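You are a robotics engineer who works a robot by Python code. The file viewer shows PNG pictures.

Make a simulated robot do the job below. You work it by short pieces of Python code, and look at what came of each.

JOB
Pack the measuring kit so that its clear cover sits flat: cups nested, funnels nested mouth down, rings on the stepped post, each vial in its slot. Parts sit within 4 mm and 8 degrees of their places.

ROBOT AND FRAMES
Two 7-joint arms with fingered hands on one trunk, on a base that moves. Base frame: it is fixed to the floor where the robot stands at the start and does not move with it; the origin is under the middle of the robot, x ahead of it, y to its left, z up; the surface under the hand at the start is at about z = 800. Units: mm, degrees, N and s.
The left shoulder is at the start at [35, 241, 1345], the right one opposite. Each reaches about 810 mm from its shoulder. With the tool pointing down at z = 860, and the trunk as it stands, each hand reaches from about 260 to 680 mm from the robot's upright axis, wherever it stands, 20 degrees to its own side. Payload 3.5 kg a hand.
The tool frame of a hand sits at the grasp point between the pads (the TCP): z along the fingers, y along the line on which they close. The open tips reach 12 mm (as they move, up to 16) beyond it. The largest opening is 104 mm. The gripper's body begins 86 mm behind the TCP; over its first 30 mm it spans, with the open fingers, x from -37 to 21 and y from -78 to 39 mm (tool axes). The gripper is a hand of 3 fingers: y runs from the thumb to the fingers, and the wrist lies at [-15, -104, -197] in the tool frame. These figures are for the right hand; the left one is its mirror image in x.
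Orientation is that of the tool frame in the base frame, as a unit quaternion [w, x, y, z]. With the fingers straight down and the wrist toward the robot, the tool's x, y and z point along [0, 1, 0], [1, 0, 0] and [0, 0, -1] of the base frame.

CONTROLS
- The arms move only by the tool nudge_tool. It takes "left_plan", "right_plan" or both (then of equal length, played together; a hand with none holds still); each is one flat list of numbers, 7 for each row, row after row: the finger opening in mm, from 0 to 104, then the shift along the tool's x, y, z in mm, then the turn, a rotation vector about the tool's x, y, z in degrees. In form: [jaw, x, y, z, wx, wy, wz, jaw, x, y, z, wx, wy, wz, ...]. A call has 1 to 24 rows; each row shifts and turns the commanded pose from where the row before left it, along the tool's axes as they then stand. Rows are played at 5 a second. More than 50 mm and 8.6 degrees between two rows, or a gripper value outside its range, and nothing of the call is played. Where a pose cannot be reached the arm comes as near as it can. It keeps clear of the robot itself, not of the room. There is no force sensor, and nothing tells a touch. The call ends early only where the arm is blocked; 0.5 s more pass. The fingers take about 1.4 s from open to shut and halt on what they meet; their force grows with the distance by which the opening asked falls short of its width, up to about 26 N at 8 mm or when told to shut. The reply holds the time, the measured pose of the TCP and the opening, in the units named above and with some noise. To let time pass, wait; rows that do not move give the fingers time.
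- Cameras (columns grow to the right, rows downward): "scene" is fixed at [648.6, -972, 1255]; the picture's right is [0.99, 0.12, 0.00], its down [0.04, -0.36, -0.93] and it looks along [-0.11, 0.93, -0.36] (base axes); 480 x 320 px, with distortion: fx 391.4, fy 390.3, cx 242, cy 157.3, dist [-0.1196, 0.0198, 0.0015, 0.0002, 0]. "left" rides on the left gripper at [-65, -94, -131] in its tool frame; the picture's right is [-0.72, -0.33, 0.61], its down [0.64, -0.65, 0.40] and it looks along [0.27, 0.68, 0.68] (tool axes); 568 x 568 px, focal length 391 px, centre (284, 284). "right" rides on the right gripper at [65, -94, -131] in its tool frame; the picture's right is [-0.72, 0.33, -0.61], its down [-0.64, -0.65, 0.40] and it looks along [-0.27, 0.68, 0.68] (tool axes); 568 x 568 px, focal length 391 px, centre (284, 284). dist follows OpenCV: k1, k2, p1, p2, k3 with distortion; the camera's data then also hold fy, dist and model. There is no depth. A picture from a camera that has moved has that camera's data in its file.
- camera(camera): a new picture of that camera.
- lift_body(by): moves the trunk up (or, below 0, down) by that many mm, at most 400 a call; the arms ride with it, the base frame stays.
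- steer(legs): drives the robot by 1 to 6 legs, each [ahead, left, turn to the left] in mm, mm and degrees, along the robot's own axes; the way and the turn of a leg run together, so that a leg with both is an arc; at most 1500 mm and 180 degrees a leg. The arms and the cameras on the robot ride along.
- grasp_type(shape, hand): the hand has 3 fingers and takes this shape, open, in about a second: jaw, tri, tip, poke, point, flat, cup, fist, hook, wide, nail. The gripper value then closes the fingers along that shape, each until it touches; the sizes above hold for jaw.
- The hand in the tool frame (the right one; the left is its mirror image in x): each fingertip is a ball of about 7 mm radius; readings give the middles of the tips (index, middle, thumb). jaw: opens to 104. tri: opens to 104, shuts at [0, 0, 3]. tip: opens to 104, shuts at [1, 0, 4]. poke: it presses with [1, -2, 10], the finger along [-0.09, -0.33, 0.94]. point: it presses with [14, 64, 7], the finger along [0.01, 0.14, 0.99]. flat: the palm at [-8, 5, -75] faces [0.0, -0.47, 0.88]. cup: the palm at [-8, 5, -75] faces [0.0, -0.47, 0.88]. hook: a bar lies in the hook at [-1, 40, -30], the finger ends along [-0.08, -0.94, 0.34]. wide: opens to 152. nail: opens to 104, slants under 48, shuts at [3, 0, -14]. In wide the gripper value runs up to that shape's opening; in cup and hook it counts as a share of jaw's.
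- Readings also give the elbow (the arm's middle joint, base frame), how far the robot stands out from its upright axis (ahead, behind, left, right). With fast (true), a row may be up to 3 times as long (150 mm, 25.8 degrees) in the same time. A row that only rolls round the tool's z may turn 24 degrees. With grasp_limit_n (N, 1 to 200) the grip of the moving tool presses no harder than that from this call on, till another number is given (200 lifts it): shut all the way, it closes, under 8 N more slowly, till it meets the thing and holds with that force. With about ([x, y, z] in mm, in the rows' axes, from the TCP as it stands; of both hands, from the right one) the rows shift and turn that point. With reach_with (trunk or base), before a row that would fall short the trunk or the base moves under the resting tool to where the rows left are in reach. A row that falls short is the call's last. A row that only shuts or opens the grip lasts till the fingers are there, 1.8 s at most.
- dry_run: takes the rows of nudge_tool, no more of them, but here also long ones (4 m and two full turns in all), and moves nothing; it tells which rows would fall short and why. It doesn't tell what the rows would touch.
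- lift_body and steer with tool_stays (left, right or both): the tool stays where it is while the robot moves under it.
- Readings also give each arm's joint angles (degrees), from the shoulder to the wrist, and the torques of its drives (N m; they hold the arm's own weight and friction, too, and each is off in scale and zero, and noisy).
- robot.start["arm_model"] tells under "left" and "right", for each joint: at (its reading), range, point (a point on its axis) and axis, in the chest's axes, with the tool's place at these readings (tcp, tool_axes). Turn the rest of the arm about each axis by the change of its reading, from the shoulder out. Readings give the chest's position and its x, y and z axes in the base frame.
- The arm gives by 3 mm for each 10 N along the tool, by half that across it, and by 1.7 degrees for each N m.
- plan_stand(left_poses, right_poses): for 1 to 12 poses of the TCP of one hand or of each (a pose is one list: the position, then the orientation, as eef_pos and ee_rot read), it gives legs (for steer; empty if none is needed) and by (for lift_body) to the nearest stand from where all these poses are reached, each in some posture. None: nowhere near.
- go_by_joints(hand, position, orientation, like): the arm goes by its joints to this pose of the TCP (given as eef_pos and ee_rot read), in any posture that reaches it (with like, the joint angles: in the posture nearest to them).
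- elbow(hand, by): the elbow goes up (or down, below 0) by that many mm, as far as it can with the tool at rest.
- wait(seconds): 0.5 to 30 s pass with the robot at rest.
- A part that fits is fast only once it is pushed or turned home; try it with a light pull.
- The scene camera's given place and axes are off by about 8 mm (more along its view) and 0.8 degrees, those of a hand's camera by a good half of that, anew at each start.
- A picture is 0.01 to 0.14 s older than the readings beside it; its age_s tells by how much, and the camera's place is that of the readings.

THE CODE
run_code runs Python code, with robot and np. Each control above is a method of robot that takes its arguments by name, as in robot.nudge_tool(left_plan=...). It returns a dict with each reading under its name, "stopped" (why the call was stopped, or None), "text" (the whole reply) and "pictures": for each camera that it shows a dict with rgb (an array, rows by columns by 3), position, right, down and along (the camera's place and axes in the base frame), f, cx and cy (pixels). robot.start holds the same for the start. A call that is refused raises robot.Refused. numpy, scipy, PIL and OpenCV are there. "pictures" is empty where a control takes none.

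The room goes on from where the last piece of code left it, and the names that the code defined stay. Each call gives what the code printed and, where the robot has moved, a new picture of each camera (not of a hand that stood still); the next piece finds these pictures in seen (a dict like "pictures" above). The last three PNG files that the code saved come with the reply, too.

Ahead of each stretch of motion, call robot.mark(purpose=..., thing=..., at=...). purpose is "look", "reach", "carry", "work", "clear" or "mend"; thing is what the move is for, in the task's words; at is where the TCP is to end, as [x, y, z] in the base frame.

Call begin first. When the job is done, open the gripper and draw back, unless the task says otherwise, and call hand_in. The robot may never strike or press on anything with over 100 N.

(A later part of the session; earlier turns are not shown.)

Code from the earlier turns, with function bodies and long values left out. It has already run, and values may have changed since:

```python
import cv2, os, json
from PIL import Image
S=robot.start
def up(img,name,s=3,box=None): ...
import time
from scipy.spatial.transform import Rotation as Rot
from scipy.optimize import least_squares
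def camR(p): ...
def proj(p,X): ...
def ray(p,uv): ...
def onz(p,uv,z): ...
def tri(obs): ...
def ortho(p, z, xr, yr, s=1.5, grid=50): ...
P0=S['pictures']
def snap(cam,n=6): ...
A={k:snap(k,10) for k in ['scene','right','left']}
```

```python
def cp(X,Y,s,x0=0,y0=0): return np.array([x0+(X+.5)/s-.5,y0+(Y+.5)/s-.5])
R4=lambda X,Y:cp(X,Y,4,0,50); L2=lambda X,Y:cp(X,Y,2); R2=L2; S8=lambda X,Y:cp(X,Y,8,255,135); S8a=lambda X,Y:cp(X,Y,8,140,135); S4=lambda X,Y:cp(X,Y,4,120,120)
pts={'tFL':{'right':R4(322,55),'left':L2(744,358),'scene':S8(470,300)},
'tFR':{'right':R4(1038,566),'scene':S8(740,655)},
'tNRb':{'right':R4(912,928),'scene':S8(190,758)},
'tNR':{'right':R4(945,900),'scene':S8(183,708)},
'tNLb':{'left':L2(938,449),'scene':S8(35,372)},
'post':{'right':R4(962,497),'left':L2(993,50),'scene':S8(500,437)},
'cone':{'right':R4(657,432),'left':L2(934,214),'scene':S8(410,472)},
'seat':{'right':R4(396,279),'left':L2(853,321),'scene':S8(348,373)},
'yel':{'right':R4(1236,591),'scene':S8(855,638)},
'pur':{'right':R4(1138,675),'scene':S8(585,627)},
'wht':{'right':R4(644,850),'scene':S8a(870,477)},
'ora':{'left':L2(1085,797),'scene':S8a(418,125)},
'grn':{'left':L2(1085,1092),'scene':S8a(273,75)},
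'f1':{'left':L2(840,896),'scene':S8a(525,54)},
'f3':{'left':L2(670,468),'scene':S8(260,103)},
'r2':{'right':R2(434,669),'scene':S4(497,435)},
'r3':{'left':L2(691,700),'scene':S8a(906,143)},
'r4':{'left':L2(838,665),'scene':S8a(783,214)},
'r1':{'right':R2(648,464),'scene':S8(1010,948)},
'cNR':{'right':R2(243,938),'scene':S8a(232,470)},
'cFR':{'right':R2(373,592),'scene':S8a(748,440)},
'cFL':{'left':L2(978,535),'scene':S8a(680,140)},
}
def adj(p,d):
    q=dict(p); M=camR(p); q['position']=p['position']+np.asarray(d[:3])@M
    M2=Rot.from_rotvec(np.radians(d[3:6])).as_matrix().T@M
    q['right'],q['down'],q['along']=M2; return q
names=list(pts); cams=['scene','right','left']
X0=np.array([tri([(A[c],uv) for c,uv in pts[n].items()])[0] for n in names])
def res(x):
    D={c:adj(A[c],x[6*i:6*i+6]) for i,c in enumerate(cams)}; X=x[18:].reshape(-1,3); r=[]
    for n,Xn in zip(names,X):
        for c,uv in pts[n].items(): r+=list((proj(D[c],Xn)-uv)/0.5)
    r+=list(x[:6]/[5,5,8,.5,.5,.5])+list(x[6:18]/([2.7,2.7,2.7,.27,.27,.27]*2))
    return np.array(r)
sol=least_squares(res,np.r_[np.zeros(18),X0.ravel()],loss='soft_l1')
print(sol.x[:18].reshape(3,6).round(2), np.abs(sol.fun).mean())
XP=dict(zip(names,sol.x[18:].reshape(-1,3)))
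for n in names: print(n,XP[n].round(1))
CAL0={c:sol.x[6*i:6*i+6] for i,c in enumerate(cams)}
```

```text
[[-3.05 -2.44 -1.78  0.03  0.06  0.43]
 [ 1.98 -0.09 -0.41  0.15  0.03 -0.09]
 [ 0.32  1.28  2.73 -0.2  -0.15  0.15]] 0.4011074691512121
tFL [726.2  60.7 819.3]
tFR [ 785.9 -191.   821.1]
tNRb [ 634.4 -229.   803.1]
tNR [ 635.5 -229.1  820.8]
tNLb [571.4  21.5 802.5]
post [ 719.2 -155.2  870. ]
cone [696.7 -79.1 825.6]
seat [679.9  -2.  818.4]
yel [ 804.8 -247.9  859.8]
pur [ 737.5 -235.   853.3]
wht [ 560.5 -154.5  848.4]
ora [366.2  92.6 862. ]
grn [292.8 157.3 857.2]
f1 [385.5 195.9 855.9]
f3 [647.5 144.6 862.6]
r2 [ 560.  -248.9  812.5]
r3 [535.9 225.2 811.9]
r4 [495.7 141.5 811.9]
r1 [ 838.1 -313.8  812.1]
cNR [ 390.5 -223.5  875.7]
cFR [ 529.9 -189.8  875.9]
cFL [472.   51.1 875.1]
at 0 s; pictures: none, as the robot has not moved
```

```python
src=r'''
import numpy as np, cv2
from scipy.spatial.transform import Rotation as Rot
from scipy import ndimage as ndi
from matplotlib.path import Path
'''
try:
    import matplotlib; print('mpl',matplotlib.__version__)
except Exception as e: print(e)
from scipy import ndimage as ndi
PR={}; PRI={}
def par(n,v,s,force=False):
    if n not in PR or force: PR[n]=float(v); PRI[n]=(float(v),float(s))
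class Rec(dict):
    def __init__(s,d): super().__init__(d); s.used=set()
    def __getitem__(s,k): s.used.add(k); return dict.__getitem__(s,k)
def Rz(a):
    a=np.radians(a); c,s=np.cos(a),np.sin(a); return np.array([[c,-s,0],[s,c,0],[0,0,1.]])
def inpoly(poly,r,z):
    ins=np.zeros(r.shape,bool); n=len(poly)
    for i in range(n):
        r1,z1=poly[i]; r2,z2=poly[(i+1)%n]
        if z1==z2: continue
        ins^=((z1>z)!=(z2>z))&(r<(r2-r1)*(z-z1)/(z2-z1)+r1)
    return ins
class Rev:
    # body of revolution; prof(P)-> polygon (r,z); pose(P)->(o,R)
    def __init__(s,name,prof,pose,circ,sil,n=48,solid=True,w=1): s.name,s.prof,s.pose,s.circ,s.sil,s.n,s.solid,s.w=name,prof,pose,circ,sil,n,solid,w
    def samples(s,P,c):
        pr=np.array(s.prof(P),float); o,R=s.pose(P); cl=(c-o)@R; X=[];T=[]
        th=(np.arange(s.n)+.5)/s.n*2*np.pi+np.arctan2(cl[1],cl[0]); e=np.stack([np.cos(th),np.sin(th),0*th],1); t=np.stack([-np.sin(th),np.cos(th),0*th],1)
        for i in s.circ: X.append(e*pr[i,0]+[0,0,pr[i,1]]); T.append(t)
        d=np.hypot(cl[0],cl[1]); a0=np.arctan2(cl[1],cl[0]); ok=[np.ones(s.n*len(s.circ),bool)]
        for (i,j,m) in s.sil:
            (r0,z0),(r1,z1)=pr[i],pr[j]; k=(r1-r0)/(z1-z0); q=(r0+k*(cl[2]-z0))/d
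            da=np.arccos(np.clip(q,-1,1)); u=(np.arange(m)+.7)/(m+.4)
            for sg in(-1,1):
                a=a0+sg*da; p0=np.array([r0*np.cos(a),r0*np.sin(a),z0]); p1=np.array([r1*np.cos(a),r1*np.sin(a),z1])
                X.append(p0+u[:,None]*(p1-p0)); T.append(np.tile((p1-p0)/np.linalg.norm(p1-p0),(m,1))); ok.append(np.full(m,abs(q)<.97))
        return np.vstack(X)@R.T+o,np.vstack(T)@R.T,np.concatenate(ok)
    def bound(s,P):
        pr=np.array(s.prof(P)); o,R=s.pose(P); return o+R[:,2]*(pr[:,1].max()+pr[:,1].min())/2, np.hypot(pr[:,0].max(),np.ptp(pr[:,1])/2)
    def inside(s,P,Q):
        pr=s.prof(P); o,R=s.pose(P); L=(Q-o)@R; r=np.hypot(L[...,0],L[...,1]); z=L[...,2]
        return inpoly(pr,r+.15,z+.15)&inpoly(pr,np.abs(r-.15),z-.15)
class Poly:
    # straight edges + occluding boxes; geo(P)->(edges [(p0,p1,m)], boxes [(lo,hi)])
    def __init__(s,name,geo,pose,solid=True,w=1): s.name,s.geo,s.pose,s.solid,s.w=name,geo,pose,solid,w
    def samples(s,P,c):
        E,B=s.geo(P); o,R=s.pose(P); X=[];T=[]
        for p0,p1,m in E:
            p0=np.array(p0,float);p1=np.array(p1,float);u=(np.arange(m)+1)/(m+1)
            X.append(p0+u[:,None]*(p1-p0)); T.append(np.tile((p1-p0)/np.linalg.norm(p1-p0),(m,1)))
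        X=np.vstack(X); return X@R.T+o,np.vstack(T)@R.T,np.ones(len(X),bool)
    def bound(s,P):
        E,B=s.geo(P); o,R=s.pose(P); b=np.array(B,float).reshape(-1,3); return o+R@((b.max(0)+b.min(0))/2), np.linalg.norm(np.ptp(b,axis=0))/2
    def inside(s,P,Q):
        E,B=s.geo(P); o,R=s.pose(P); L=(Q-o)@R; ins=np.zeros(Q.shape[:-1],bool)
        for lo,hi in B: ins|=np.all((L>np.array(lo)+.15)&(L<np.array(hi)-.15),-1)
        return ins
CK=['tx','ty','tz','rx','ry','rz']
class View:
    def __init__(s,name,pic,objs,mask=None,cam=None,w=1):
        s.name,s.pic,s.objs,s.mask,s.w=name,pic,objs,mask,w; s.cam=cam or pic['cam']; s.M={}
        im=pic.get('f32',pic['rgb']).astype(np.float32); s.im=cv2.GaussianBlur(im,(0,0),0.5)
        s.noise=s.cam!='scene'
        if s.noise:
            for k,sg in zip(CK,[.3,.3,.3,.04,.04,.04]): par(f'v.{name}.{k}',0,sg)
    def delta(s,P):
        d=np.array([P[f'{s.cam}.{k}'] for k in CK])
        if s.noise: d=d+np.array([P[f'v.{s.name}.{k}'] for k in CK])
        return d
    def camera(s,P=None): return adj(s.pic,s.delta(P or PR))
    def visible(s,X,c):
        vis=np.ones(len(X),bool); D=c-X; D/=np.linalg.norm(D,axis=1,keepdims=True)
        for ob in s.objs:
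            if not ob.solid: continue
            m,r=ob.bound(PR); t=((m-X)*D).sum(1); dd=np.linalg.norm(X+D*t[:,None]-m,axis=1)
            idx=np.where(vis&(dd<r)&(t>-r))[0]
            if not len(idx): continue
            t0=np.maximum(t[idx]-r,0.6); ts=t0[:,None]+np.arange(0,min(2*r,260),0.8)[None]
            vis[idx[ob.inside(PR,X[idx,None]+D[idx,None]*ts[...,None]).any(1)]]=False
        return vis
    def measure(s,W=3,thr=4,only=None,amb=1.6):
        p=s.camera(); c=p['position']; H,Wd=s.im.shape[:2]
        for ob in s.objs:
            if ob.w==0 or (only is not None and ob.name not in only): continue
            X,T,ok=ob.samples(PR,c); ok=ok&(((X-c)@p['along'])>30)
            uv=proj(p,X); t=proj(p,X+T*.1)-uv; t/=np.linalg.norm(t,axis=1,keepdims=True)+1e-9; n=np.stack([-t[:,1],t[:,0]],1)
            ok&=(uv[:,0]>3)&(uv[:,0]<Wd-4)&(uv[:,1]>3)&(uv[:,1]<H-4)
            if s.mask is not None and ok.any():
                i=np.where(ok)[0]; ok[i]&=s.mask[np.round(uv[i,1]).astype(int),np.round(uv[i,0]).astype(int)]==0
            i=np.where(ok)[0]
            if len(i): i=i[s.visible(X[i],c)]
            if len(i)==0: s.M[ob.name]=None; continue
            ss=np.arange(-W-1,W+1.01,.25); prof=0
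            for a in(-.8,0,.8):
                q=(uv[i,None]+n[i,None]*ss[None,:,None]+a*t[i,None]).astype(np.float32)
                prof=prof+np.stack([ndi.map_coordinates(s.im[...,ch],[q[...,1],q[...,0]],order=1,mode='nearest') for ch in range(3)],-1)/3
            g=np.linalg.norm(prof[:,4:]-prof[:,:-4],axis=-1)/1.732; sc=ss[2:-2]
            g=ndi.gaussian_filter1d(g,1.0,axis=1)
            lm=np.zeros(g.shape,bool); lm[:,1:-1]=(g[:,1:-1]>=g[:,:-2])&(g[:,1:-1]>g[:,2:])
            score=np.where(lm,np.sqrt(g)*np.exp(-.5*(sc/(W*.55))**2),0); k=np.clip(score.argmax(1),1,len(sc)-2); a=np.arange(len(i))
            g0,g1,g2=g[a,k-1],g[a,k],g[a,k+1]; off=sc[k]+.25*np.clip(.5*(g0-g2)/(g0-2*g1+g2-1e-9),-1,1)
            good=(score[a,k]>0)&(g1>thr); w=np.clip(g1/(3*thr),0,1)*good*ob.w*s.w
            s.M[ob.name]=dict(i=i,uv=uv[i]+n[i]*off[:,None],n=n[i],w=w,off=off)
    def draw(s,name=None,sc=3,box=None,only=None,meas=False):
        p=s.camera(); im=s.pic['rgb']; x0=y0=0
        if box is not None: x0,y0,x1,y1=box; im=im[y0:y1,x0:x1]
        im=cv2.resize(im,None,fx=sc,fy=sc,interpolation=cv2.INTER_CUBIC)
        for ob in s.objs:
            m=s.M.get(ob.name)
            if m is None or (only is not None and ob.name not in only): continue
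            uv=proj(p,ob.samples(PR,p['position'])[0][m['i']])
            for q,w,mq in zip(uv,m['w'],m['uv']):
                cv2.circle(im,tuple(int(round(v)) for v in ((q-[x0,y0]+.5)*sc-.5)),1,(0,255,0) if w>0 else (255,0,255),-1)
                if meas and w>0: cv2.circle(im,tuple(int(round(v)) for v in ((mq-[x0,y0]+.5)*sc-.5)),0,(255,0,0),-1)
        if name: Image.fromarray(im).save(name)
        return im
def solve(views,free=None,its=3,sig=.5,verbose=False,only=None):
    for it in range(its):
        blocks=[]; names={}
        for v in views:
            d=v.delta(PR); p=adj(v.pic,d); c=p['position']; pc=None
            for ob in v.objs:
                m=v.M.get(ob.name)
                if m is None or not (m['w']>0).any() or (only is not None and ob.name not in only): continue
                rec=Rec(PR); X=ob.samples(rec,c)[0][m['i']]
                f=lambda p,X:((proj(p,X)-m['uv'])*m['n']).sum(1)
                r=f(p,X); J={}
                for k in rec.used:
                    if free is not None and not free(k): continue
                    Q=dict(PR); Q[k]+=1e-3; J[k]=(f(p,ob.samples(Q,c)[0][m['i']])-r)/1e-3
                for j,k in enumerate(CK):
                    ks=[kk for kk in [f'{v.cam}.{k}']+([f'v.{v.name}.{k}'] if v.noise else []) if free is None or free(kk)]
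                    if not ks: continue
                    dd=d.copy(); dd[j]+=1e-3; col=(f(adj(v.pic,dd),X)-r)/1e-3
                    for kk in ks: J[kk]=col
                w=m['w']/(1+(r/sig)**2)/sig**2*min(1,(40/max(1,(m['w']>0).sum()))**.5)*.5
                m['r']=r
                for k in J: names.setdefault(k,len(names))
                if J: blocks.append((J,r,w))
        N=len(names); Hm=np.zeros((N,N)); g=np.zeros(N)
        for J,r,w in blocks:
            idx=[names[k] for k in J]; Jm=np.stack(list(J.values()),1); Hm[np.ix_(idx,idx)]+=Jm.T@(Jm*w[:,None]); g[idx]+=Jm.T@(r*w)
        for k,i in names.items(): mu,sg=PRI[k]; Hm[i,i]+=1/sg**2; g[i]+=(PR[k]-mu)/sg**2
        dx=-np.linalg.solve(Hm,g)
        for k,i in names.items(): PR[k]+=dx[i]
    global SD
    C=np.linalg.inv(Hm); SD.update({k:np.sqrt(C[i,i]) for k,i in names.items()})
    allr=np.concatenate([r[w>0] for J,r,w in blocks])
    if verbose: print('N',N,'n',len(allr),'med|r|',np.median(np.abs(allr)).round(3),'step',np.abs(dx).max().round(3))
SD={}
def show(pre):
    for p_ in ([pre] if isinstance(pre,str) else pre):
        print(p_,' '.join(f"{k[len(p_):]}={PR[k]:.2f}({SD.get(k,np.nan):.2f})" for k in PR if k.startswith(p_)))
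for c in cams:
    for j,k in enumerate(CK):
        par(f'{c}.{k}',0,([5,5,8,.5,.5,.5] if c=='scene' else [2.7,2.7,2.7,.27,.27,.27])[j]); PR[f'{c}.{k}']=CAL0[c][j]
par('table.z',801.5,8)
# tray frame
yaw=np.degrees(np.arctan2(785.9-726.2,191+60.7)); print(yaw)
cen=np.array([680.8,-84.2,801.5])
def totray(X): return (np.asarray(X)-cen)@Rz(yaw)
for n in ['tFL','tFR','tNRb','tNR','tNLb','post','cone','seat','cNR','cFR','cFL']: print(n,totray(XP[n]).round(1))
pr_=adj(A['right'],CAL0['right'])
for nm,(X,Y) in dict(s0a=(178,302),s0b=(125,356),p0a=(232,355),p0b=(197,400),p1a=(395,454),p1b=(365,498),s1a=(465,484),s1b=(425,538),p2a=(526,529),p2b=(495,577),p3a=(689,627),p3b=(666,679),s2a=(750,662),s2b=(728,714),p4a=(785,696),p4b=(770,735),p5a=(878,751),p5b=(865,791),s3a=(923,763),s3b=(905,815)).items():
    print(nm,totray(onz(pr_,R4(X,Y),819)).round(1))
```

```text
No module named 'matplotlib'
13.343248143434588
tFL [ 77.6 130.5  17.8]
tFR [  77.6 -128.1   19.6]
tNRb [ -78.5 -130.1    1.6]
tNR [ -77.5 -130.5   19.3]
tNLb [-82.1 128.1   1. ]
post [ 21.  -77.9  68.5]
cone [16.7  1.3 24.1]
seat [18.1 80.2 16.9]
cNR [-314.6  -68.6   74.2]
cFR [-171.2  -67.9   74.4]
cFL [-172.   179.9   73.6]
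s0a [-34.5 112.9  17.5]
s0b [-58.9 112.9  17.5]
p0a [-40.1  96.8  17.5]
p0b [-59.   95.9  17.5]
p1a [-39.5  54.7  17.5]
p1b [-58.   54.2  17.5]
s1a [-35.3  37.2  17.5]
s1b [-59.1  37.8  17.5]
p2a [-37.4  18.6  17.5]
p2b [-58.2  18.8  17.5]
p3a [-36.2 -31.   17.5]
p3b [-57.7 -31.7  17.5]
s2a [-35.2 -50.7  17.5]
s2b [-56.9 -51.   17.5]
p4a [-39.3 -63.9  17.5]
p4b [-55.5 -64.3  17.5]
p5a [-38.3 -96.3  17.5]
p5b [-54.9 -96.6  17.5]
s3a [ -32.6 -111.1   17.5]
s3b [ -54.8 -110.9   17.5]
at 0 s; pictures: none, as the robot has not moved
```

```python
I3=np.eye(3)
for k,v,s in [('x',679.5,5),('y',-84.5,5),('yaw',13.6,1),('hx',79,3),('hy',130,3),('h',18,3),('t',4,1),('fl',10,3)]: par('tray.'+k,v,s)
def traypose(P): return np.array([P['tray.x'],P['tray.y'],P['table.z']]),Rz(P['tray.yaw'])
def traygeo(P):
    a,b,h,t,f=[P['tray.'+k] for k in['hx','hy','h','t','fl']]; E=[]
    for (aa,bb,z) in [(a,b,h),(a-t,b-t,h),(a,b,0),(a-t,b-t,f)]:
        E+=[((aa,-bb,z),(aa,bb,z),20),((-aa,-bb,z),(-aa,bb,z),20),((-aa,bb,z),(aa,bb,z),14),((-aa,-bb,z),(aa,-bb,z),14)]
    B=[((-a,-b,0),(a,b,f)),((-a,-b,0),(-a+t,b,h)),((a-t,-b,0),(a,b,h)),((-a,-b,0),(a,-b+t,h)),((-a,b-t,0),(a,b,h))]
    return E,B
tray=Poly('tray',traygeo,traypose)
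def ontray(n):
    def f(P):
        o,R=traypose(P); return o+R@[P[n+'.x'],P[n+'.y'],P['tray.fl']],R
    return f
for k,v,s in [('x',19,3),('y',80,3),('ri',33,2),('ro',36,2),('h',6,2)]: par('seat.'+k,v,s)
seat=Rev('seat',lambda P:[(P['seat.ri'],0),(P['seat.ro'],0),(P['seat.ro'],P['seat.h']),(P['seat.ri'],P['seat.h'])],ontray('seat'),[0,1,2,3],[])
for k,v,s in [('x',18,3),('y',1,3),('r',17.5,2),('h0',3,1),('h',13,3),('rt',7,2)]: par('cone.'+k,v,s)
cone=Rev('cone',lambda P:[(0,0),(P['cone.r'],0),(P['cone.r'],P['cone.h0']),(P['cone.rt'],P['cone.h']),(0,P['cone.h'])],ontray('cone'),[1,2,3],[(2,3,3)],n=32)
for k,v,s in [('x',21,3),('y',-78,3),('r0',19.5,2),('dr',3.5,1),('dh',11,2),('ht',14,3)]: par('post.'+k,v,s)
def postprof(P):
    L=[(0,0)]
    for i in range(5):
        r=P['post.r0']-i*P['post.dr']; L+=[(r,i*P['post.dh']),(r,(i+1)*P['post.dh'] if i<4 else 4*P['post.dh']+P['post.ht'])]
    return L+[(0,L[-1][1])]
post=Rev('post',postprof,ontray('post'),list(range(1,11)),[(2*i+1,2*i+2,3) for i in range(5)],n=24)
for k,v,s in [('x',-47,2),('h',7,2),('t',3,.7),('hw',11.5,2),('s0',113,2),('s1',37.5,2),('s2',-51,2),('s3',-111,2),('pl',3.5,1),('pt',2.5,.7),('ph',6,2),
  ('p0',96.4,2),('p1',54.4,2),('p2',18.7,2),('p3',-31.3,2),('p4',-64,2),('p5',-96.5,2),('g0',8,1.5),('g1',9,1.5),('g2',7,1.5)]: par('slot.'+k,v,s)
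def boxedges(lo,hi,mx,my):
    (x0,y0,z0),(x1,y1,z1)=lo,hi; E=[]
    for z in(z0,z1):
        if mx: E+=[((x0,y0,z),(x1,y0,z),mx),((x0,y1,z),(x1,y1,z),mx)]
        if my: E+=[((x0,y0,z),(x0,y1,z),my),((x1,y0,z),(x1,y1,z),my)]
    return E
def slotgeo(P):
    g=lambda k:P['slot.'+k]; B=[];E=[]; x=g('x')
    for i in range(4):
        B.append(((x-g('hw'),g(f's{i}')-g('t')/2,0),(x+g('hw'),g(f's{i}')+g('t')/2,g('h')))); E+=boxedges(*B[-1],4,1)
    for i in range(6):
        w=g(f'g{i//2}')
        for a,b in[(w,w+g('pt')),(-w-g('pt'),-w)]:
            B.append(((x+a,g(f'p{i}')-g('pl'),0),(x+b,g(f'p{i}')+g('pl'),g('ph')))); E+=boxedges(*B[-1],1,2)
    return E,B
def floorpose(P):
    o,R=traypose(P); return o+[0,0,P['tray.fl']],R
slots=Poly('slots',slotgeo,floorpose,w=.5)
TRAY=[tray,seat,cone,post,slots]
def tablepose(n): return lambda P:(np.array([P[n+'.x'],P[n+'.y'],P['table.z']]),I3)
# cups 0 (white) .. 5 (red)
par('cup.t',2,.5)
def cupprof(i): return lambda P:[(0,0),(P[f'c{i}.r'],0),(P[f'c{i}.r'],P[f'c{i}.h']),(P[f'c{i}.r']-P['cup.t'],P[f'c{i}.h']),(P[f'c{i}.r']-P['cup.t'],3),(0,3)]
def mkcup(i,pose=None,name=None): return Rev(name or f'c{i}',cupprof(i),pose or tablepose(f'c{i}'),[1,2,3],[(1,2,10)])
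for i,(x,y,h) in enumerate([(560.5,-154.5,47),(737.5,-235,52),(292.8,157.3,55),(804.8,-247.9,58),(366.2,92.6,61),(490,-395,64)]):
    for k,v,s in[('x',x,10),('y',y,10),('r',11+4*i,2),('h',h,4)]: par(f'c{i}.{k}',v,s)
par('fun.h0',4,1.5); par('fun.t',2,.6)
def funprof(i):
    def f(P):
        r,rs,hc,h,t=P[f'f{i}.r'],P[f'f{i}.rs'],P[f'f{i}.hc'],P[f'f{i}.h'],P['fun.t']
        return [(0,0),(r,0),(r,P['fun.h0']),(rs,hc),(rs,h),(rs-t,h),(rs-t,hc),(0,hc)]
    return f
def mkfun(i,pose=None,name=None): return Rev(name or f'f{i}',funprof(i),pose or tablepose(f'f{i}'),[1,2,4,5],[(2,3,5),(3,4,8)],n=40)
for i,(x,y,r,rs,hc,h) in enumerate([(385.5,195.9,21,4.5,20,54),(760,-345,25.5,7,22,58),(647.5,144.6,30,9.5,24,61),(645,-368,34,12,26,64)]):
    for k,v,s in[('x',x,10),('y',y,10),('r',r,3),('rs',rs,2),('hc',hc,4),('h',h,4)]: par(f'f{i}.{k}',v,s)
par('ring.h',11,2)
def ringprof(i): return lambda P:[(P[f'r{i}.ri'],0),(P[f'r{i}.r'],0),(P[f'r{i}.r'],P['ring.h']),(P[f'r{i}.ri'],P['ring.h'])]
def mkring(i,pose=None,name=None): return Rev(name or f'r{i}',ringprof(i),pose or tablepose(f'r{i}'),[0,1,2,3],[(1,2,2)],n=40)
for i,(x,y) in enumerate([(838.1,-313.8),(560,-248.9),(535.9,225.2),(495.7,141.5),(443,-281)]):
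    for k,v,s in[('x',x,10),('y',y,10),('r',13.7+3.6*i,2),('ri',7+3.6*i,2)]: par(f'r{i}.{k}',v,s)
def vialprof(n): return lambda P:[(0,-P[n+'.l']/2),(P[n+'.r'],-P[n+'.l']/2),(P[n+'.r'],P[n+'.l']/2-P[n+'.cl']),(P[n+'.rc'],P[n+'.l']/2-P[n+'.cl']),(P[n+'.rc'],P[n+'.l']/2),(0,P[n+'.l']/2)]
RY90=np.array([[0,0,1],[0,1,0],[-1,0,0.]])
def vialpose(n): return lambda P:(np.array([P[n+'.x'],P[n+'.y'],P['table.z']+P[n+'.r']]),Rz(P[n+'.yaw'])@RY90)
def mkvial(n,pose=None,name=None): return Rev(name or n,vialprof(n),pose or vialpose(n),[1,3,4],[(1,2,14),(3,4,3)],n=16)
pl_=adj(A['left'],CAL0['left']); ps_=adj(A['scene'],CAL0['scene'])
for n,p,a,b,r in[('vr',pl_,L2(641,587),L2(556,568),7),('vg',pl_,L2(877,488),L2(958,562),6.5),('vy',ps_,S8a(158,621),S8a(166,530),5.5)]:
    a=onz(p,a,801.5+r);b=onz(p,b,801.5+r); m=(a+b)/2; d=b-a; print(n,m.round(1),np.linalg.norm(d).round(1))
    for k,v,s in[('x',m[0],6),('y',m[1],6),('yaw',np.degrees(np.arctan2(d[1],d[0])),6),('l',np.linalg.norm(d),8),('r',r,1.5),('rc',r+.3,1.5),('cl',15,4)]: par(f'{n}.{k}',v,s)
for nm,uv,z in[('c5',S4(304,485),865.5),('f3',S8(238,858),865.5),('f1',S8(720,863),859.5),('r4',S4(272,457),812)]:
    X=onz(ps_,uv,z); print(nm,X); par(nm+'.x',X[0],10,True); par(nm+'.y',X[1],10,True)
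cm=(XP['cNR']+XP['cFL'])/2
for k,v,s in[('x',cm[0],5),('y',cm[1],5),('yaw',13.6,2),('hx',71.5,3),('hy',124,3),('h',74,3),('kx',7,3),('ky',35,8),('kh',24,6)]: par('cov.'+k,v,s)
def covgeo(P):
    a,b,h=P['cov.hx'],P['cov.hy'],P['cov.h']; lo,hi=(-a,-b,0),(a,b,h)
    E=boxedges(lo,hi,14,20)+[((sx*a,sy*b,0),(sx*a,sy*b,h),8) for sx in(-1,1) for sy in(-1,1)]
    return E,[(lo,hi)]
def covpose(P): return np.array([P['cov.x'],P['cov.y'],P['table.z']]),Rz(P['cov.yaw'])
def knobgeo(P):
    lo,hi=(-P['cov.kx'],-P['cov.ky'],P['cov.h']),(P['cov.kx'],P['cov.ky'],P['cov.h']+P['cov.kh'])
    return boxedges(lo,hi,2,8)+[((sx*hi[0],sy*hi[1],lo[2]),(sx*hi[0],sy*hi[1],hi[2]),3) for sx in(-1,1) for sy in(-1,1)],[(lo,hi)]
cover=Poly('cov',covgeo,covpose,w=.6); knob=Poly('knob',knobgeo,covpose,w=.4)
OB={o.name:o for o in [mkcup(i) for i in range(6)]+[mkfun(i) for i in range(4)]+[mkring(i) for i in range(5)]+[mkvial(n) for n in['vr','vg','vy']]+[cover,knob]}
def polymask(polys,s=2):
    m=np.zeros((568,568),np.uint8)
    for q in polys: cv2.fillPoly(m,[np.round(np.array(q)/s).astype(np.int32)],1)
    return cv2.dilate(m,np.ones((5,5),np.uint8))
mr=polymask([[(1136,440),(850,375),(790,400),(660,455),(568,540),(620,610),(690,640),(610,760),(560,835),(440,895),(365,1000),(365,1080),(430,1085),(560,1020),(740,915),(950,810),(1136,1060)]])
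ml=polymask([[(0,425),(250,365),(340,390),(470,455),(560,520),(555,565),(510,615),(450,610),(430,640),(530,790),(690,895),(780,1010),(780,1090),(710,1095),(570,1040),(380,930),(170,800),(0,1060)]])
objs=TRAY+list(OB.values())
V=[View('s0',A['scene'],objs),View('r0',A['right'],objs,mr),View('l0',A['left'],objs,ml)]
t0=time.time()
for W in(3,2.5,2,1.5,1.5):
    for v in V: v.measure(W)
    solve(V,verbose=True,its=2)
print(time.time()-t0)
V[0].draw('s.png',5,(130,130,410,300)); V[1].draw('r.png',3,(0,50,400,540)); V[2].draw('l.png',3,(250,0,568,568))
show(['scene.','right.','left.','table.','tray.','seat.','cone.','post.','slot.','cov.','cup.','fun.','ring.']+[n+'.' for n in OB if n not in('cov','knob')])
```

```text
vr [670.  243.4 808.5] 88.5
vg [538.3  59.9 808. ] 69.7
vy [ 344.4 -161.   807. ] 59.3
c5 [ 489.2067546 -386.8531004  865.5      ]
f3 [ 648.1604327  -372.57483143  865.5       ]
f1 [ 757.65948527 -355.35580614  859.5       ]
r4 [ 444.97866146 -282.68979216  812.        ]
N 178 n 5908 med|r| 0.478 step 1.285
N 178 n 5969 med|r| 0.347 step 0.838
N 178 n 5942 med|r| 0.285 step 0.315
N 178 n 5790 med|r| 0.249 step 0.246
N 178 n 5811 med|r| 0.24 step 0.38
15.50570297241211
scene. tx=-4.03(2.61) ty=-2.80(2.13) tz=-2.46(3.63) rx=-0.02(0.04) ry=0.13(0.14) rz=0.28(0.07)
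right. tx=1.74(1.64) ty=-0.22(1.54) tz=-1.28(1.59) rx=0.14(0.12) ry=0.02(0.11) rz=-0.27(0.11)
left. tx=-0.60(1.69) ty=1.46(1.64) tz=3.99(1.69) rx=-0.22(0.12) ry=0.15(0.11) rz=0.08(0.11)
table. z=801.84(2.24)
tray. x=679.28(1.55) y=-84.32(1.43) yaw=14.12(0.16) hx=79.89(0.34) hy=129.74(0.50) h=17.66(0.28) t=5.15(0.23) fl=9.28(0.24)
seat. x=20.36(0.31) y=80.08(0.35) ri=32.04(0.19) ro=32.78(0.20) h=6.00(0.26)
cone. x=21.89(0.36) y=-0.08(0.22) r=17.27(0.20) h0=0.70(0.35) h=13.58(0.48) rt=7.60(0.23)
post. x=21.72(0.33) y=-78.97(0.36) r0=19.71(0.20) dr=3.51(0.07) dh=11.46(0.11) ht=13.17(0.41)
slot. x=-45.65(0.39) h=7.94(0.47) t=2.77(0.35) hw=10.99(0.54) s0=113.83(0.52) s1=38.89(0.42) s2=-51.26(0.49) s3=-111.28(0.70) pl=3.70(0.22) pt=1.50(0.39) ph=5.30(0.43) p0=97.30(0.60) p1=55.22(0.54) p2=19.20(0.47) p3=-31.55(0.55) p4=-64.28(0.68) p5=-97.17(0.90) g0=8.51(0.39) g1=9.57(0.38) g2=7.54(0.42)
cov. x=430.88(1.29) y=-86.53(1.31) yaw=13.70(0.20) hx=72.78(0.34) hy=123.58(0.52) h=73.44(0.60) kx=7.67(0.30) ky=35.54(0.42) kh=24.88(0.84)
cup. t=1.25(0.10)
fun. h0=7.72(0.27) t=1.84(0.15)
ring. h=10.44(0.20)
c0. x=560.57(1.37) y=-154.17(1.37) r=10.36(0.14) h=45.51(0.39)
c1. x=738.54(1.71) y=-235.59(1.61) r=13.70(0.15) h=50.00(0.33)
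c2. x=290.82(1.58) y=157.09(1.64) r=19.38(0.24) h=55.17(0.61)
c3. x=805.57(1.89) y=-246.88(1.71) r=20.68(0.17) h=57.96(0.36)
c4. x=365.77(1.41) y=91.00(1.47) r=26.60(0.18) h=61.77(0.51)
c5. x=490.00(1.48) y=-392.28(1.82) r=28.78(0.24) h=66.06(0.46)
f0. x=385.78(1.51) y=195.70(1.68) r=20.82(0.17) rs=3.98(0.11) hc=23.67(2.12) h=52.06(0.49)
f1. x=759.36(1.85) y=-352.98(1.97) r=25.99(0.50) rs=5.52(0.31) hc=24.85(2.37) h=55.47(0.63)
f2. x=648.55(1.65) y=143.84(1.61) r=29.83(0.25) rs=9.92(0.18) hc=26.66(2.11) h=60.17(0.43)
f3. x=648.27(1.62) y=-372.90(1.80) r=34.66(0.25) rs=11.58(0.29) hc=26.00(3.46) h=63.51(0.50)
r0. x=838.70(2.02) y=-314.73(1.88) r=13.54(0.25) ri=5.82(0.33)
r1. x=561.27(1.40) y=-250.17(1.49) r=17.03(0.15) ri=10.48(0.19)
r2. x=536.79(1.58) y=225.20(1.75) r=20.67(0.19) ri=13.90(0.20)
r3. x=496.30(1.44) y=141.94(1.55) r=24.23(0.17) ri=17.46(0.17)
r4. x=445.39(1.35) y=-282.22(1.53) r=27.65(0.16) ri=20.97(0.15)
vr. x=666.40(1.85) y=239.82(1.87) yaw=35.37(0.43) l=83.50(1.52) r=7.33(0.18) rc=7.61(0.38) cl=12.01(1.53)
vg. x=536.45(1.42) y=59.73(1.42) yaw=-179.21(0.39) l=68.51(0.63) r=6.41(0.15) rc=6.61(0.22) cl=13.48(0.53)
vy. x=344.97(1.42) y=-162.32(1.75) yaw=106.38(0.73) l=59.11(2.43) r=4.48(0.22) rc=4.01(0.57) cl=15.00(4.00)
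at 0 s; pictures: s.png, r.png, l.png
```

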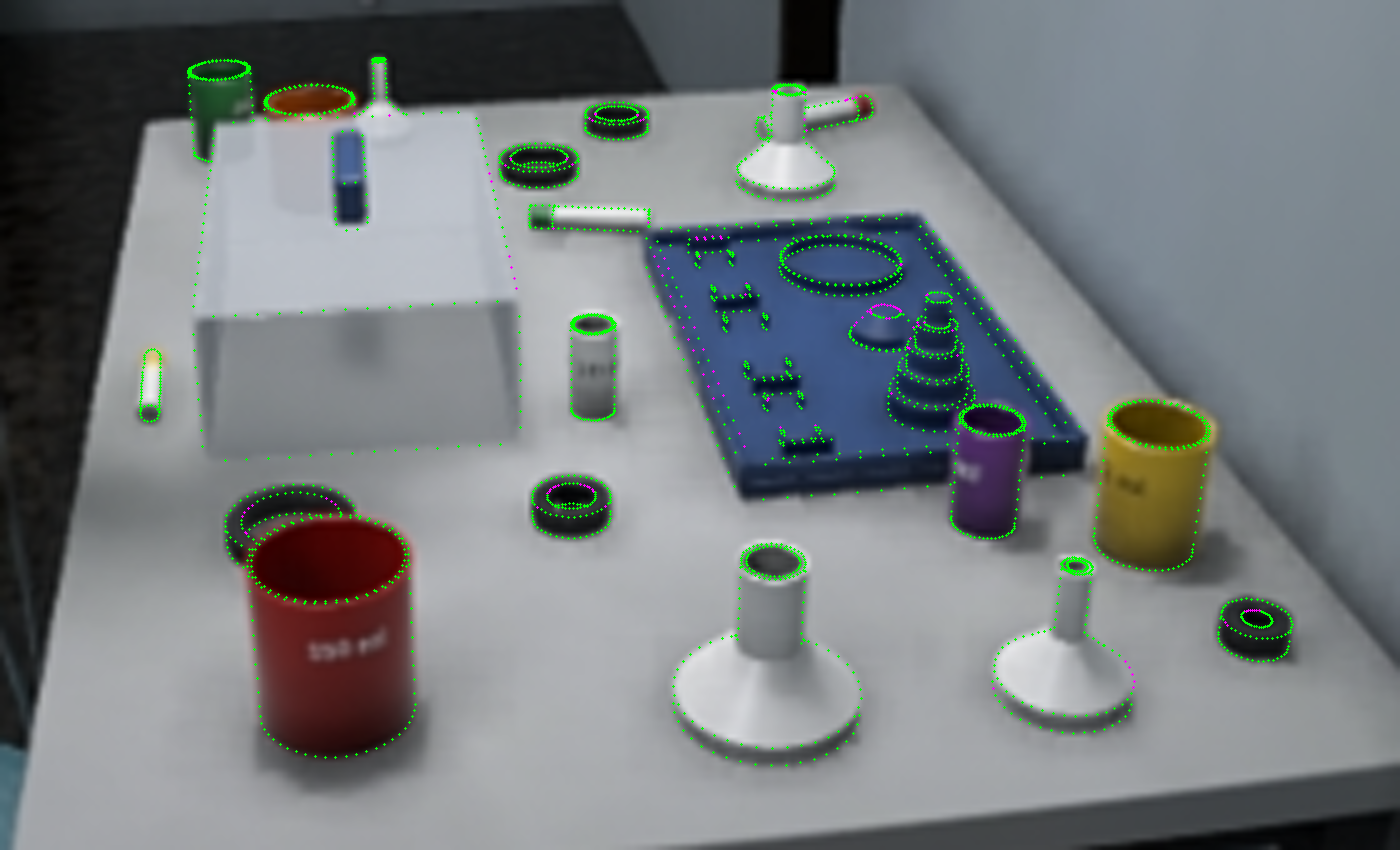

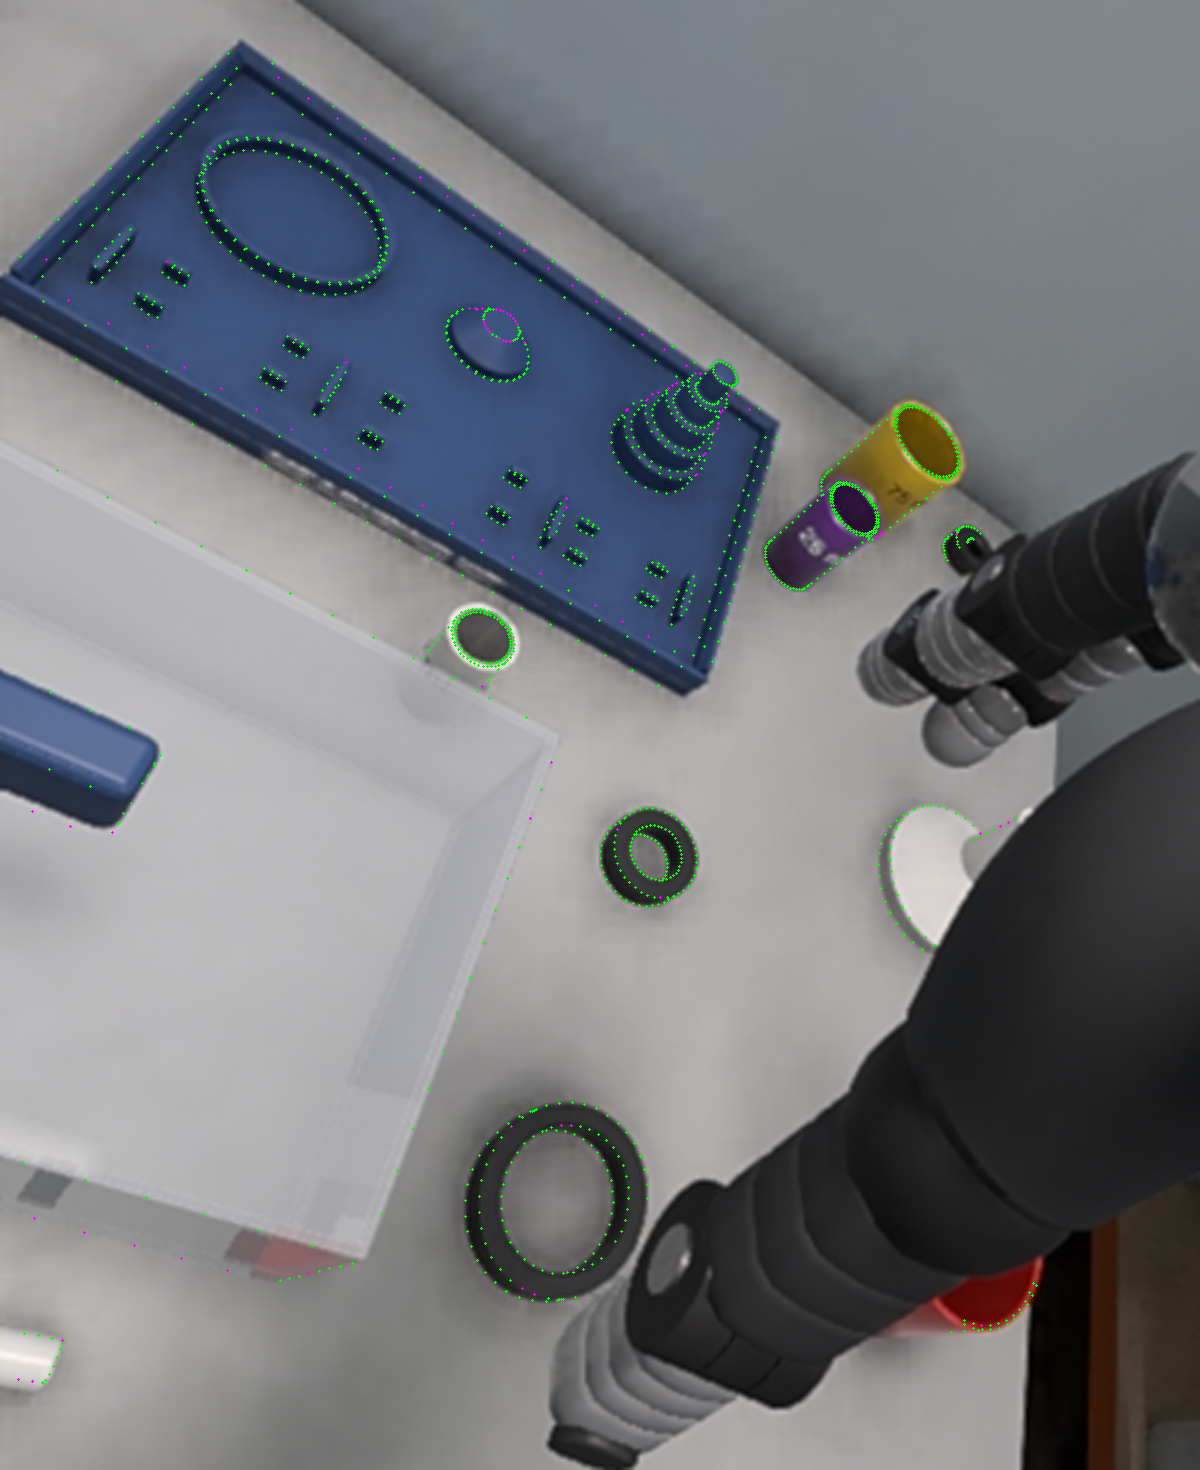

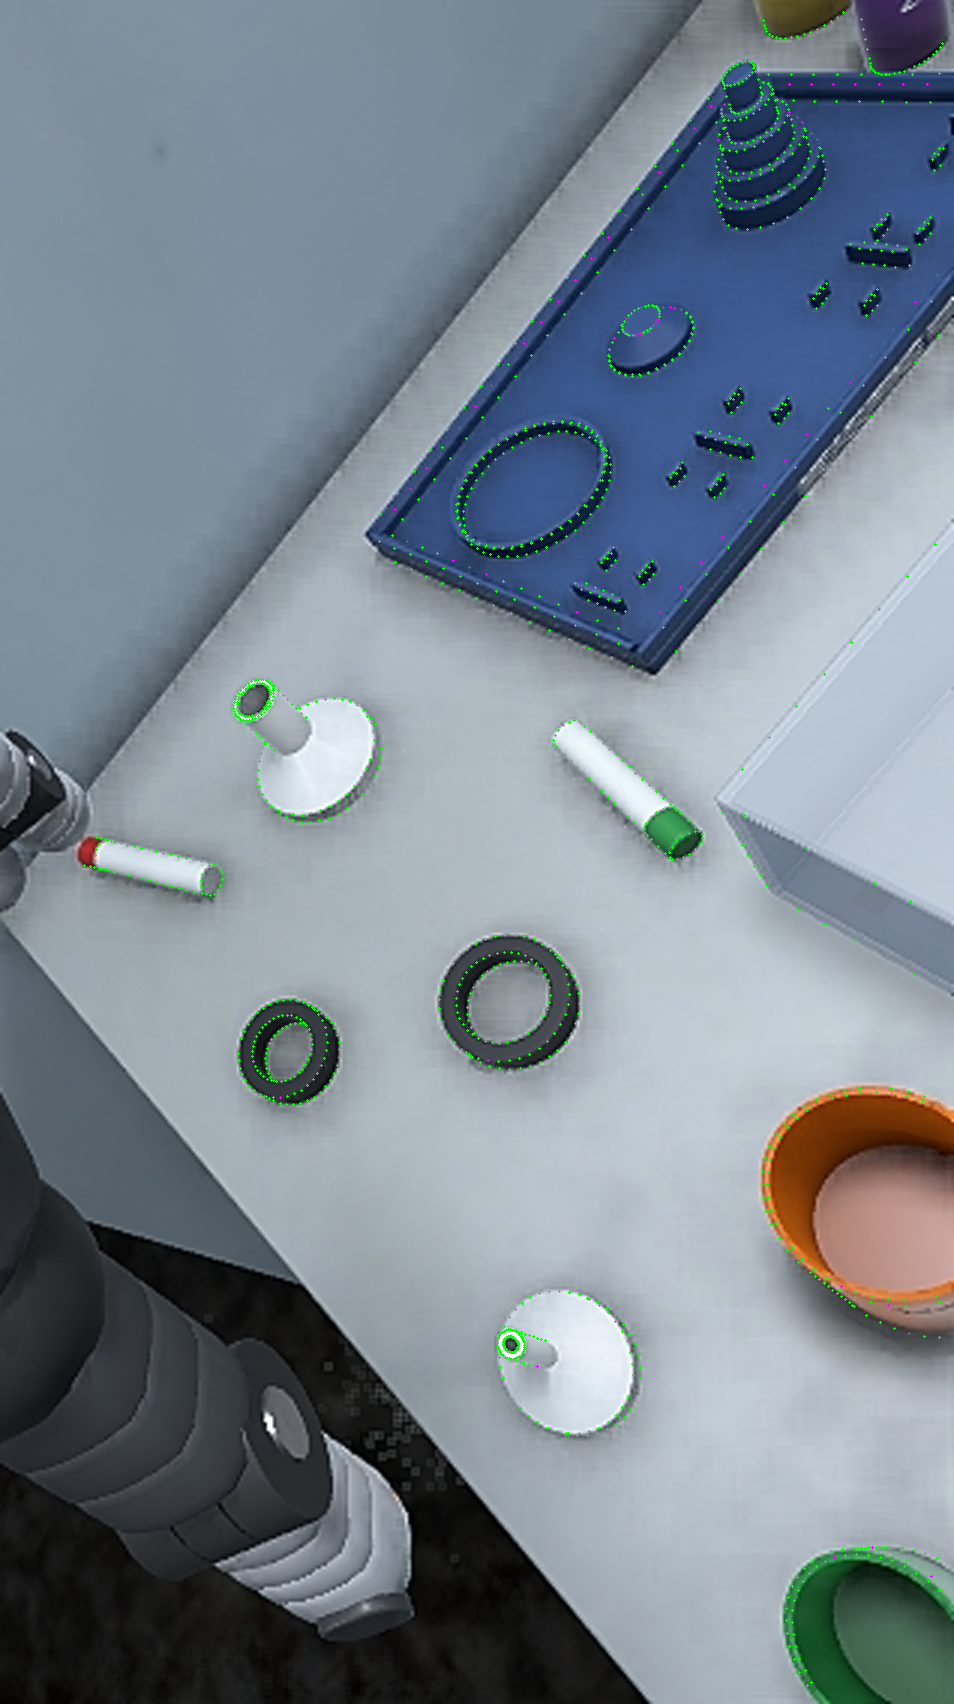

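```python
def Rdown(psi): return Rz(psi)@np.array([[0,1,0],[1,0,0],[0,0,-1.]])
def quat(R):
    q=Rot.from_matrix(R).as_quat(); return [float(q[3]),*map(float,q[:3])]
def Rq(q): return Rot.from_quat([q[1],q[2],q[3],q[0]]).as_matrix()
def pose(p,psi): return [*map(float,p),*quat(Rdown(psi))]
def xy(n): return np.array([PR[n+'.x'],PR[n+'.y']])
def T2B(x,y,z=0):
    o,R=traypose(PR); return o+R@[x,y,z]
def B2T(X):
    o,R=traypose(PR); X=np.asarray(X,float)
    if len(X)==2: X=np.r_[X,o[2]]
    return (X-o)@R
for n in OB:
    if n!='knob': print(n,B2T(xy(n)).round(0)[:2],end='; ')
print('robot',B2T([0,0]).round(0))
ps_=V[0].camera()
for nm,uv in [('near right',S4(45,765)),('far right',S4(1212,643)),('far left',S4(760,107)),('near left',S4(157,140))]: print(nm,B2T(onz(ps_,uv,PR['table.z'])).round(0))
Y=14
Lp=[pose([*xy('c2'),850],Y),pose([*xy('c4'),858],Y),pose([*xy('f0'),845],Y),pose([*xy('f2'),850],Y),pose([*xy('r2'),815],Y),pose(T2B(20,80,80),Y),pose(T2B(22,-79,30),Y),pose(T2B(22,0,130),Y),pose([*xy('vr'),815],-55)]
Rp=[pose([*xy('c5'),860],Y),pose([*xy('c3'),858],Y),pose([*xy('f1'),845],Y),pose([*xy('r0'),815],Y),pose([*xy('r4'),815],Y),pose(T2B(20,80,80),Y),pose(T2B(22,-79,30),Y),pose(T2B(22,0,130),Y),pose([*xy('vy'),815],Y)]
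def ps(l,r):
    kw={}
    if l: kw['left_poses']=l
    if r: kw['right_poses']=r
    try: x=robot.plan_stand(**kw); return {k:v for k,v in x.items() if k not in('pictures',)}
    except robot.Refused as e: return 'refused '+str(e)
print(ps(Lp,Rp)); print(ps(Lp,None)); print(ps(None,Rp))
for q in Rp: print(np.round(q[:3]),ps(None,[q])['text'])
for q in Lp: print(np.round(q[:3]),ps([q],None)['text'])
```

```text
c0 [-132.  -39.]; c1 [  21. -161.]; c2 [-318.  329.]; c3 [  83. -188.]; c4 [-261.  247.]; c5 [-259. -252.]; f0 [-216.  343.]; f1 [  12. -280.]; f2 [ 26. 229.]; f3 [-100. -272.]; r0 [  98. -262.]; r1 [-155. -132.]; r2 [-63. 335.]; r3 [-122.  264.]; r4 [-275. -135.]; vr [ 67. 317.]; vg [-103.  175.]; vy [-343.    6.]; cov [-241.   58.]; robot [-638.  247.    0.]
near right [-369. -346.    0.]
far right [ 145. -342.    0.]
far left [148. 394.  -0.]
near left [-371.  383.    0.]
{'stopped': None, 'text': 'legs: None\nby: None', 'legs': None, 'by': None}
{'stopped': None, 'text': 'legs: [[225.0, -225.0, 0.0], [0.0, 0.0, -30.0]]\nby: -100.0', 'legs': [[225.0, -225.0, 0.0], [0.0, 0.0, -30.0]], 'by': -100.0}
{'stopped': None, 'text': 'legs: [[150.0, -150.0, 0.0], [0.0, 0.0, 60.0]]\nby: 0.0', 'legs': [[150.0, -150.0, 0.0], [0.0, 0.0, 60.0]], 'by': 0.0}
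[ 490. -392.  860.] legs: []
by: -100.0
[ 806. -247.  858.] legs: [[75.0, -75.0, 0.0], [0.0, 0.0, 15.0]]
by: -300.0
[ 759. -353.  845.] legs: [[150.0, -75.0, 0.0]]
by: -200.0
[ 839. -315.  815.] legs: [[150.0, -150.0, 0.0], [0.0, 0.0, 15.0]]
by: -200.0
[ 445. -282.  815.] legs: []
by: 0.0
[679.  -2. 882.] legs: [[75.0, 0.0, 0.0]]
by: -200.0
[ 720. -156.  832.] legs: []
by: -400.0
[701. -79. 932.] legs: [[75.0, 0.0, 0.0]]
by: -200.0
[ 345. -162.  815.] legs: []
by: 0.0
[291. 157. 850.] legs: []
by: 0.0
[366.  91. 858.] legs: []
by: 0.0
[386. 196. 845.] legs: []
by: 0.0
[649. 144. 850.] legs: []
by: -300.0
[537. 225. 815.] legs: []
by: -100.0
[679.  -2. 882.] legs: [[75.0, -75.0, 0.0]]
by: -200.0
[ 720. -156.  832.] legs: [[75.0, -75.0, 0.0], [0.0, 0.0, -15.0]]
by: -300.0
[701. -79. 932.] legs: [[150.0, -150.0, 0.0]]
by: -100.0
[666. 240. 815.] legs: []
by: -400.0
at 0 s; pictures: scene
```

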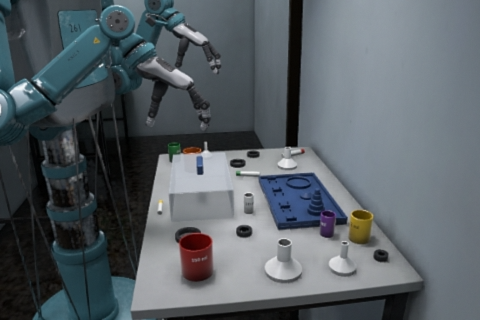

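```python
ps_=V[0].camera()
im=(255*(A['scene']['f32']/255)**0.6).astype(np.uint8)[:, :240]; sc=4
im=cv2.resize(im,None,fx=sc,fy=sc,interpolation=cv2.INTER_CUBIC)
for z in range(100,1500,100):
    for x in range(-300,501,100):
        q=proj(ps_,[x,0,z]); 
        if abs(q[0]-240)>260: continue
        c=tuple(int(v) for v in (q+.5)*sc-.5); cv2.drawMarker(im,c,(255,255,0),0,7,1)
        if x in(0,200): cv2.putText(im,f'{x},{z}',(c[0]+4,c[1]-3),0,.4,(255,255,0),1)
Image.fromarray(im).save('s.png')
r=robot.dry_run(right_plan=[104,60,400,200,0,0,0]); print(r['text'])
r=robot.dry_run(right_plan=[104,150,240,150,0,0,0]); print(r['text'])
```

```text
right hand would fall short: row 1 (row 1: the arm is stretched; short by 169.0 mm and 0.0 degrees; the last pose is in reach with the trunk moved by -350.0 mm; with reach_with the robot looks for a place from which the rows are in reach)
right fingertips at the last pose, as now bent (base frame): [[879.0, -149.0, 832.0], [880.0, -166.0, 831.0], [762.0, -155.0, 833.0]]
right hand would fall short: row 1 (row 1: the arm is stretched; short by 23.0 mm and 0.0 degrees; the last pose is in reach with the trunk moved by -150.0 mm; with reach_with the robot looks for a place from which the rows are in reach)
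right fingertips at the last pose, as now bent (base frame): [[719.0, -59.0, 882.0], [720.0, -76.0, 881.0], [602.0, -65.0, 883.0]]
at 0 s; pictures: scene, s.png
```

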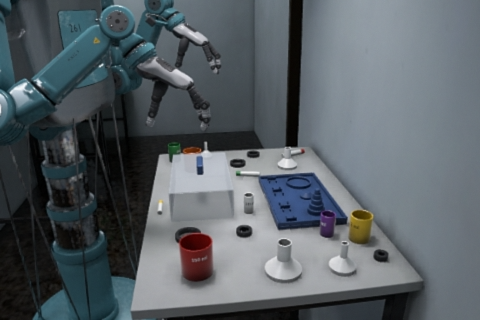

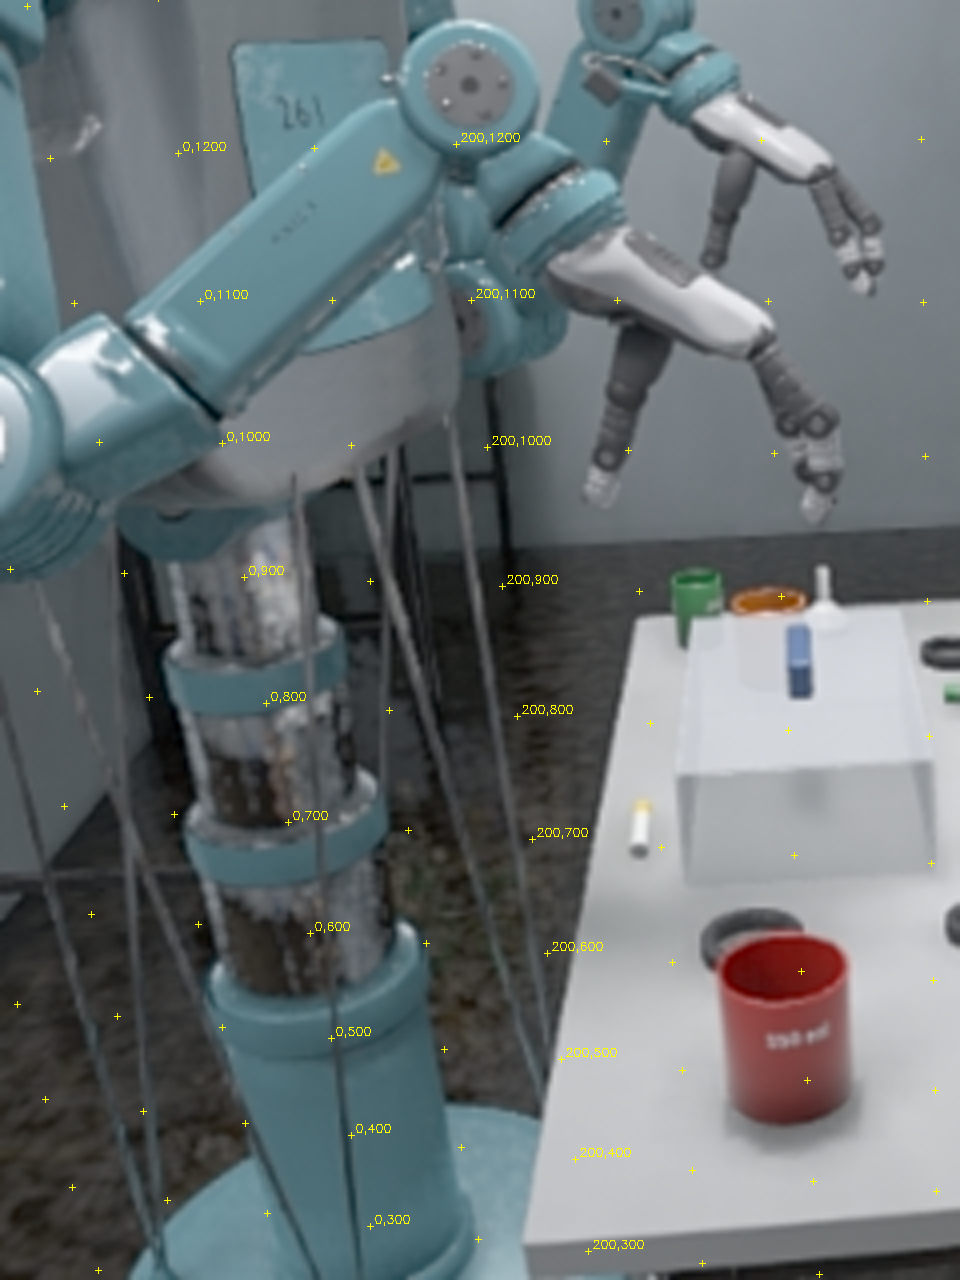

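```python
import re
AM=S['arm_model']
def dry_to(hand,p,R,p0,R0,jaw=104):
    d=(np.asarray(p)-p0)@R0; w=np.degrees(Rot.from_matrix(R0.T@R).as_rotvec())
    return robot.dry_run(**{hand+'_plan':[jaw,*map(float,d),*map(float,w)]})['text']
p0=np.array(S['right_eef_pos']);R0=Rq(S['right_ee_rot'])
t0=time.time()
for z in(830,1000):
    out=[]
    for x in range(600,960,15):
        t=dry_to('right',[x,-226,z],Rdown(0),p0,R0); m=re.search(r'trunk moved by (-?[\d.]+)',t)
        out.append((x,0 if 'fall short' not in t else (float(m.group(1)) if m else None)))
    print(z,out)
print(t,time.time()-t0)
```

```text
830 [(600, 0), (615, 0), (630, 0), (645, -100.0), (660, -150.0), (675, -150.0), (690, -200.0), (705, -200.0), (720, -250.0), (735, -250.0), (750, -300.0), (765, -300.0), (780, -350.0), (795, -400.0), (810, -300.0), (825, -350.0), (840, -400.0), (855, -300.0), (870, -300.0), (885, -150.0), (900, -300.0), (915, -300.0), (930, -300.0), (945, -300.0)]
1000 [(600, 0), (615, 0), (630, 0), (645, 0), (660, 0), (675, 0), (690, 0), (705, 0), (720, -50.0), (735, -100.0), (750, -150.0), (765, -200.0), (780, -250.0), (795, -350.0), (810, -150.0), (825, -300.0), (840, -300.0), (855, None), (870, -150.0), (885, -150.0), (900, -150.0), (915, -150.0), (930, -300.0), (945, -300.0)]
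right hand would fall short: row 1 (row 1: the arm is stretched; short by 236.0 mm and 0.0 degrees; no clear posture reaches the last pose from here; it does with the base 200.0 mm ahead and 0.0 to the left and the trunk moved by -300.0; with reach_with the robot looks for a place from which the rows are in reach)
right fingertips at the last pose, as now bent (base frame): [[1002.0, -219.0, 997.0], [1003.0, -236.0, 996.0], [885.0, -225.0, 998.0]] 32.732805252075195
at 0 s; pictures: scene
```

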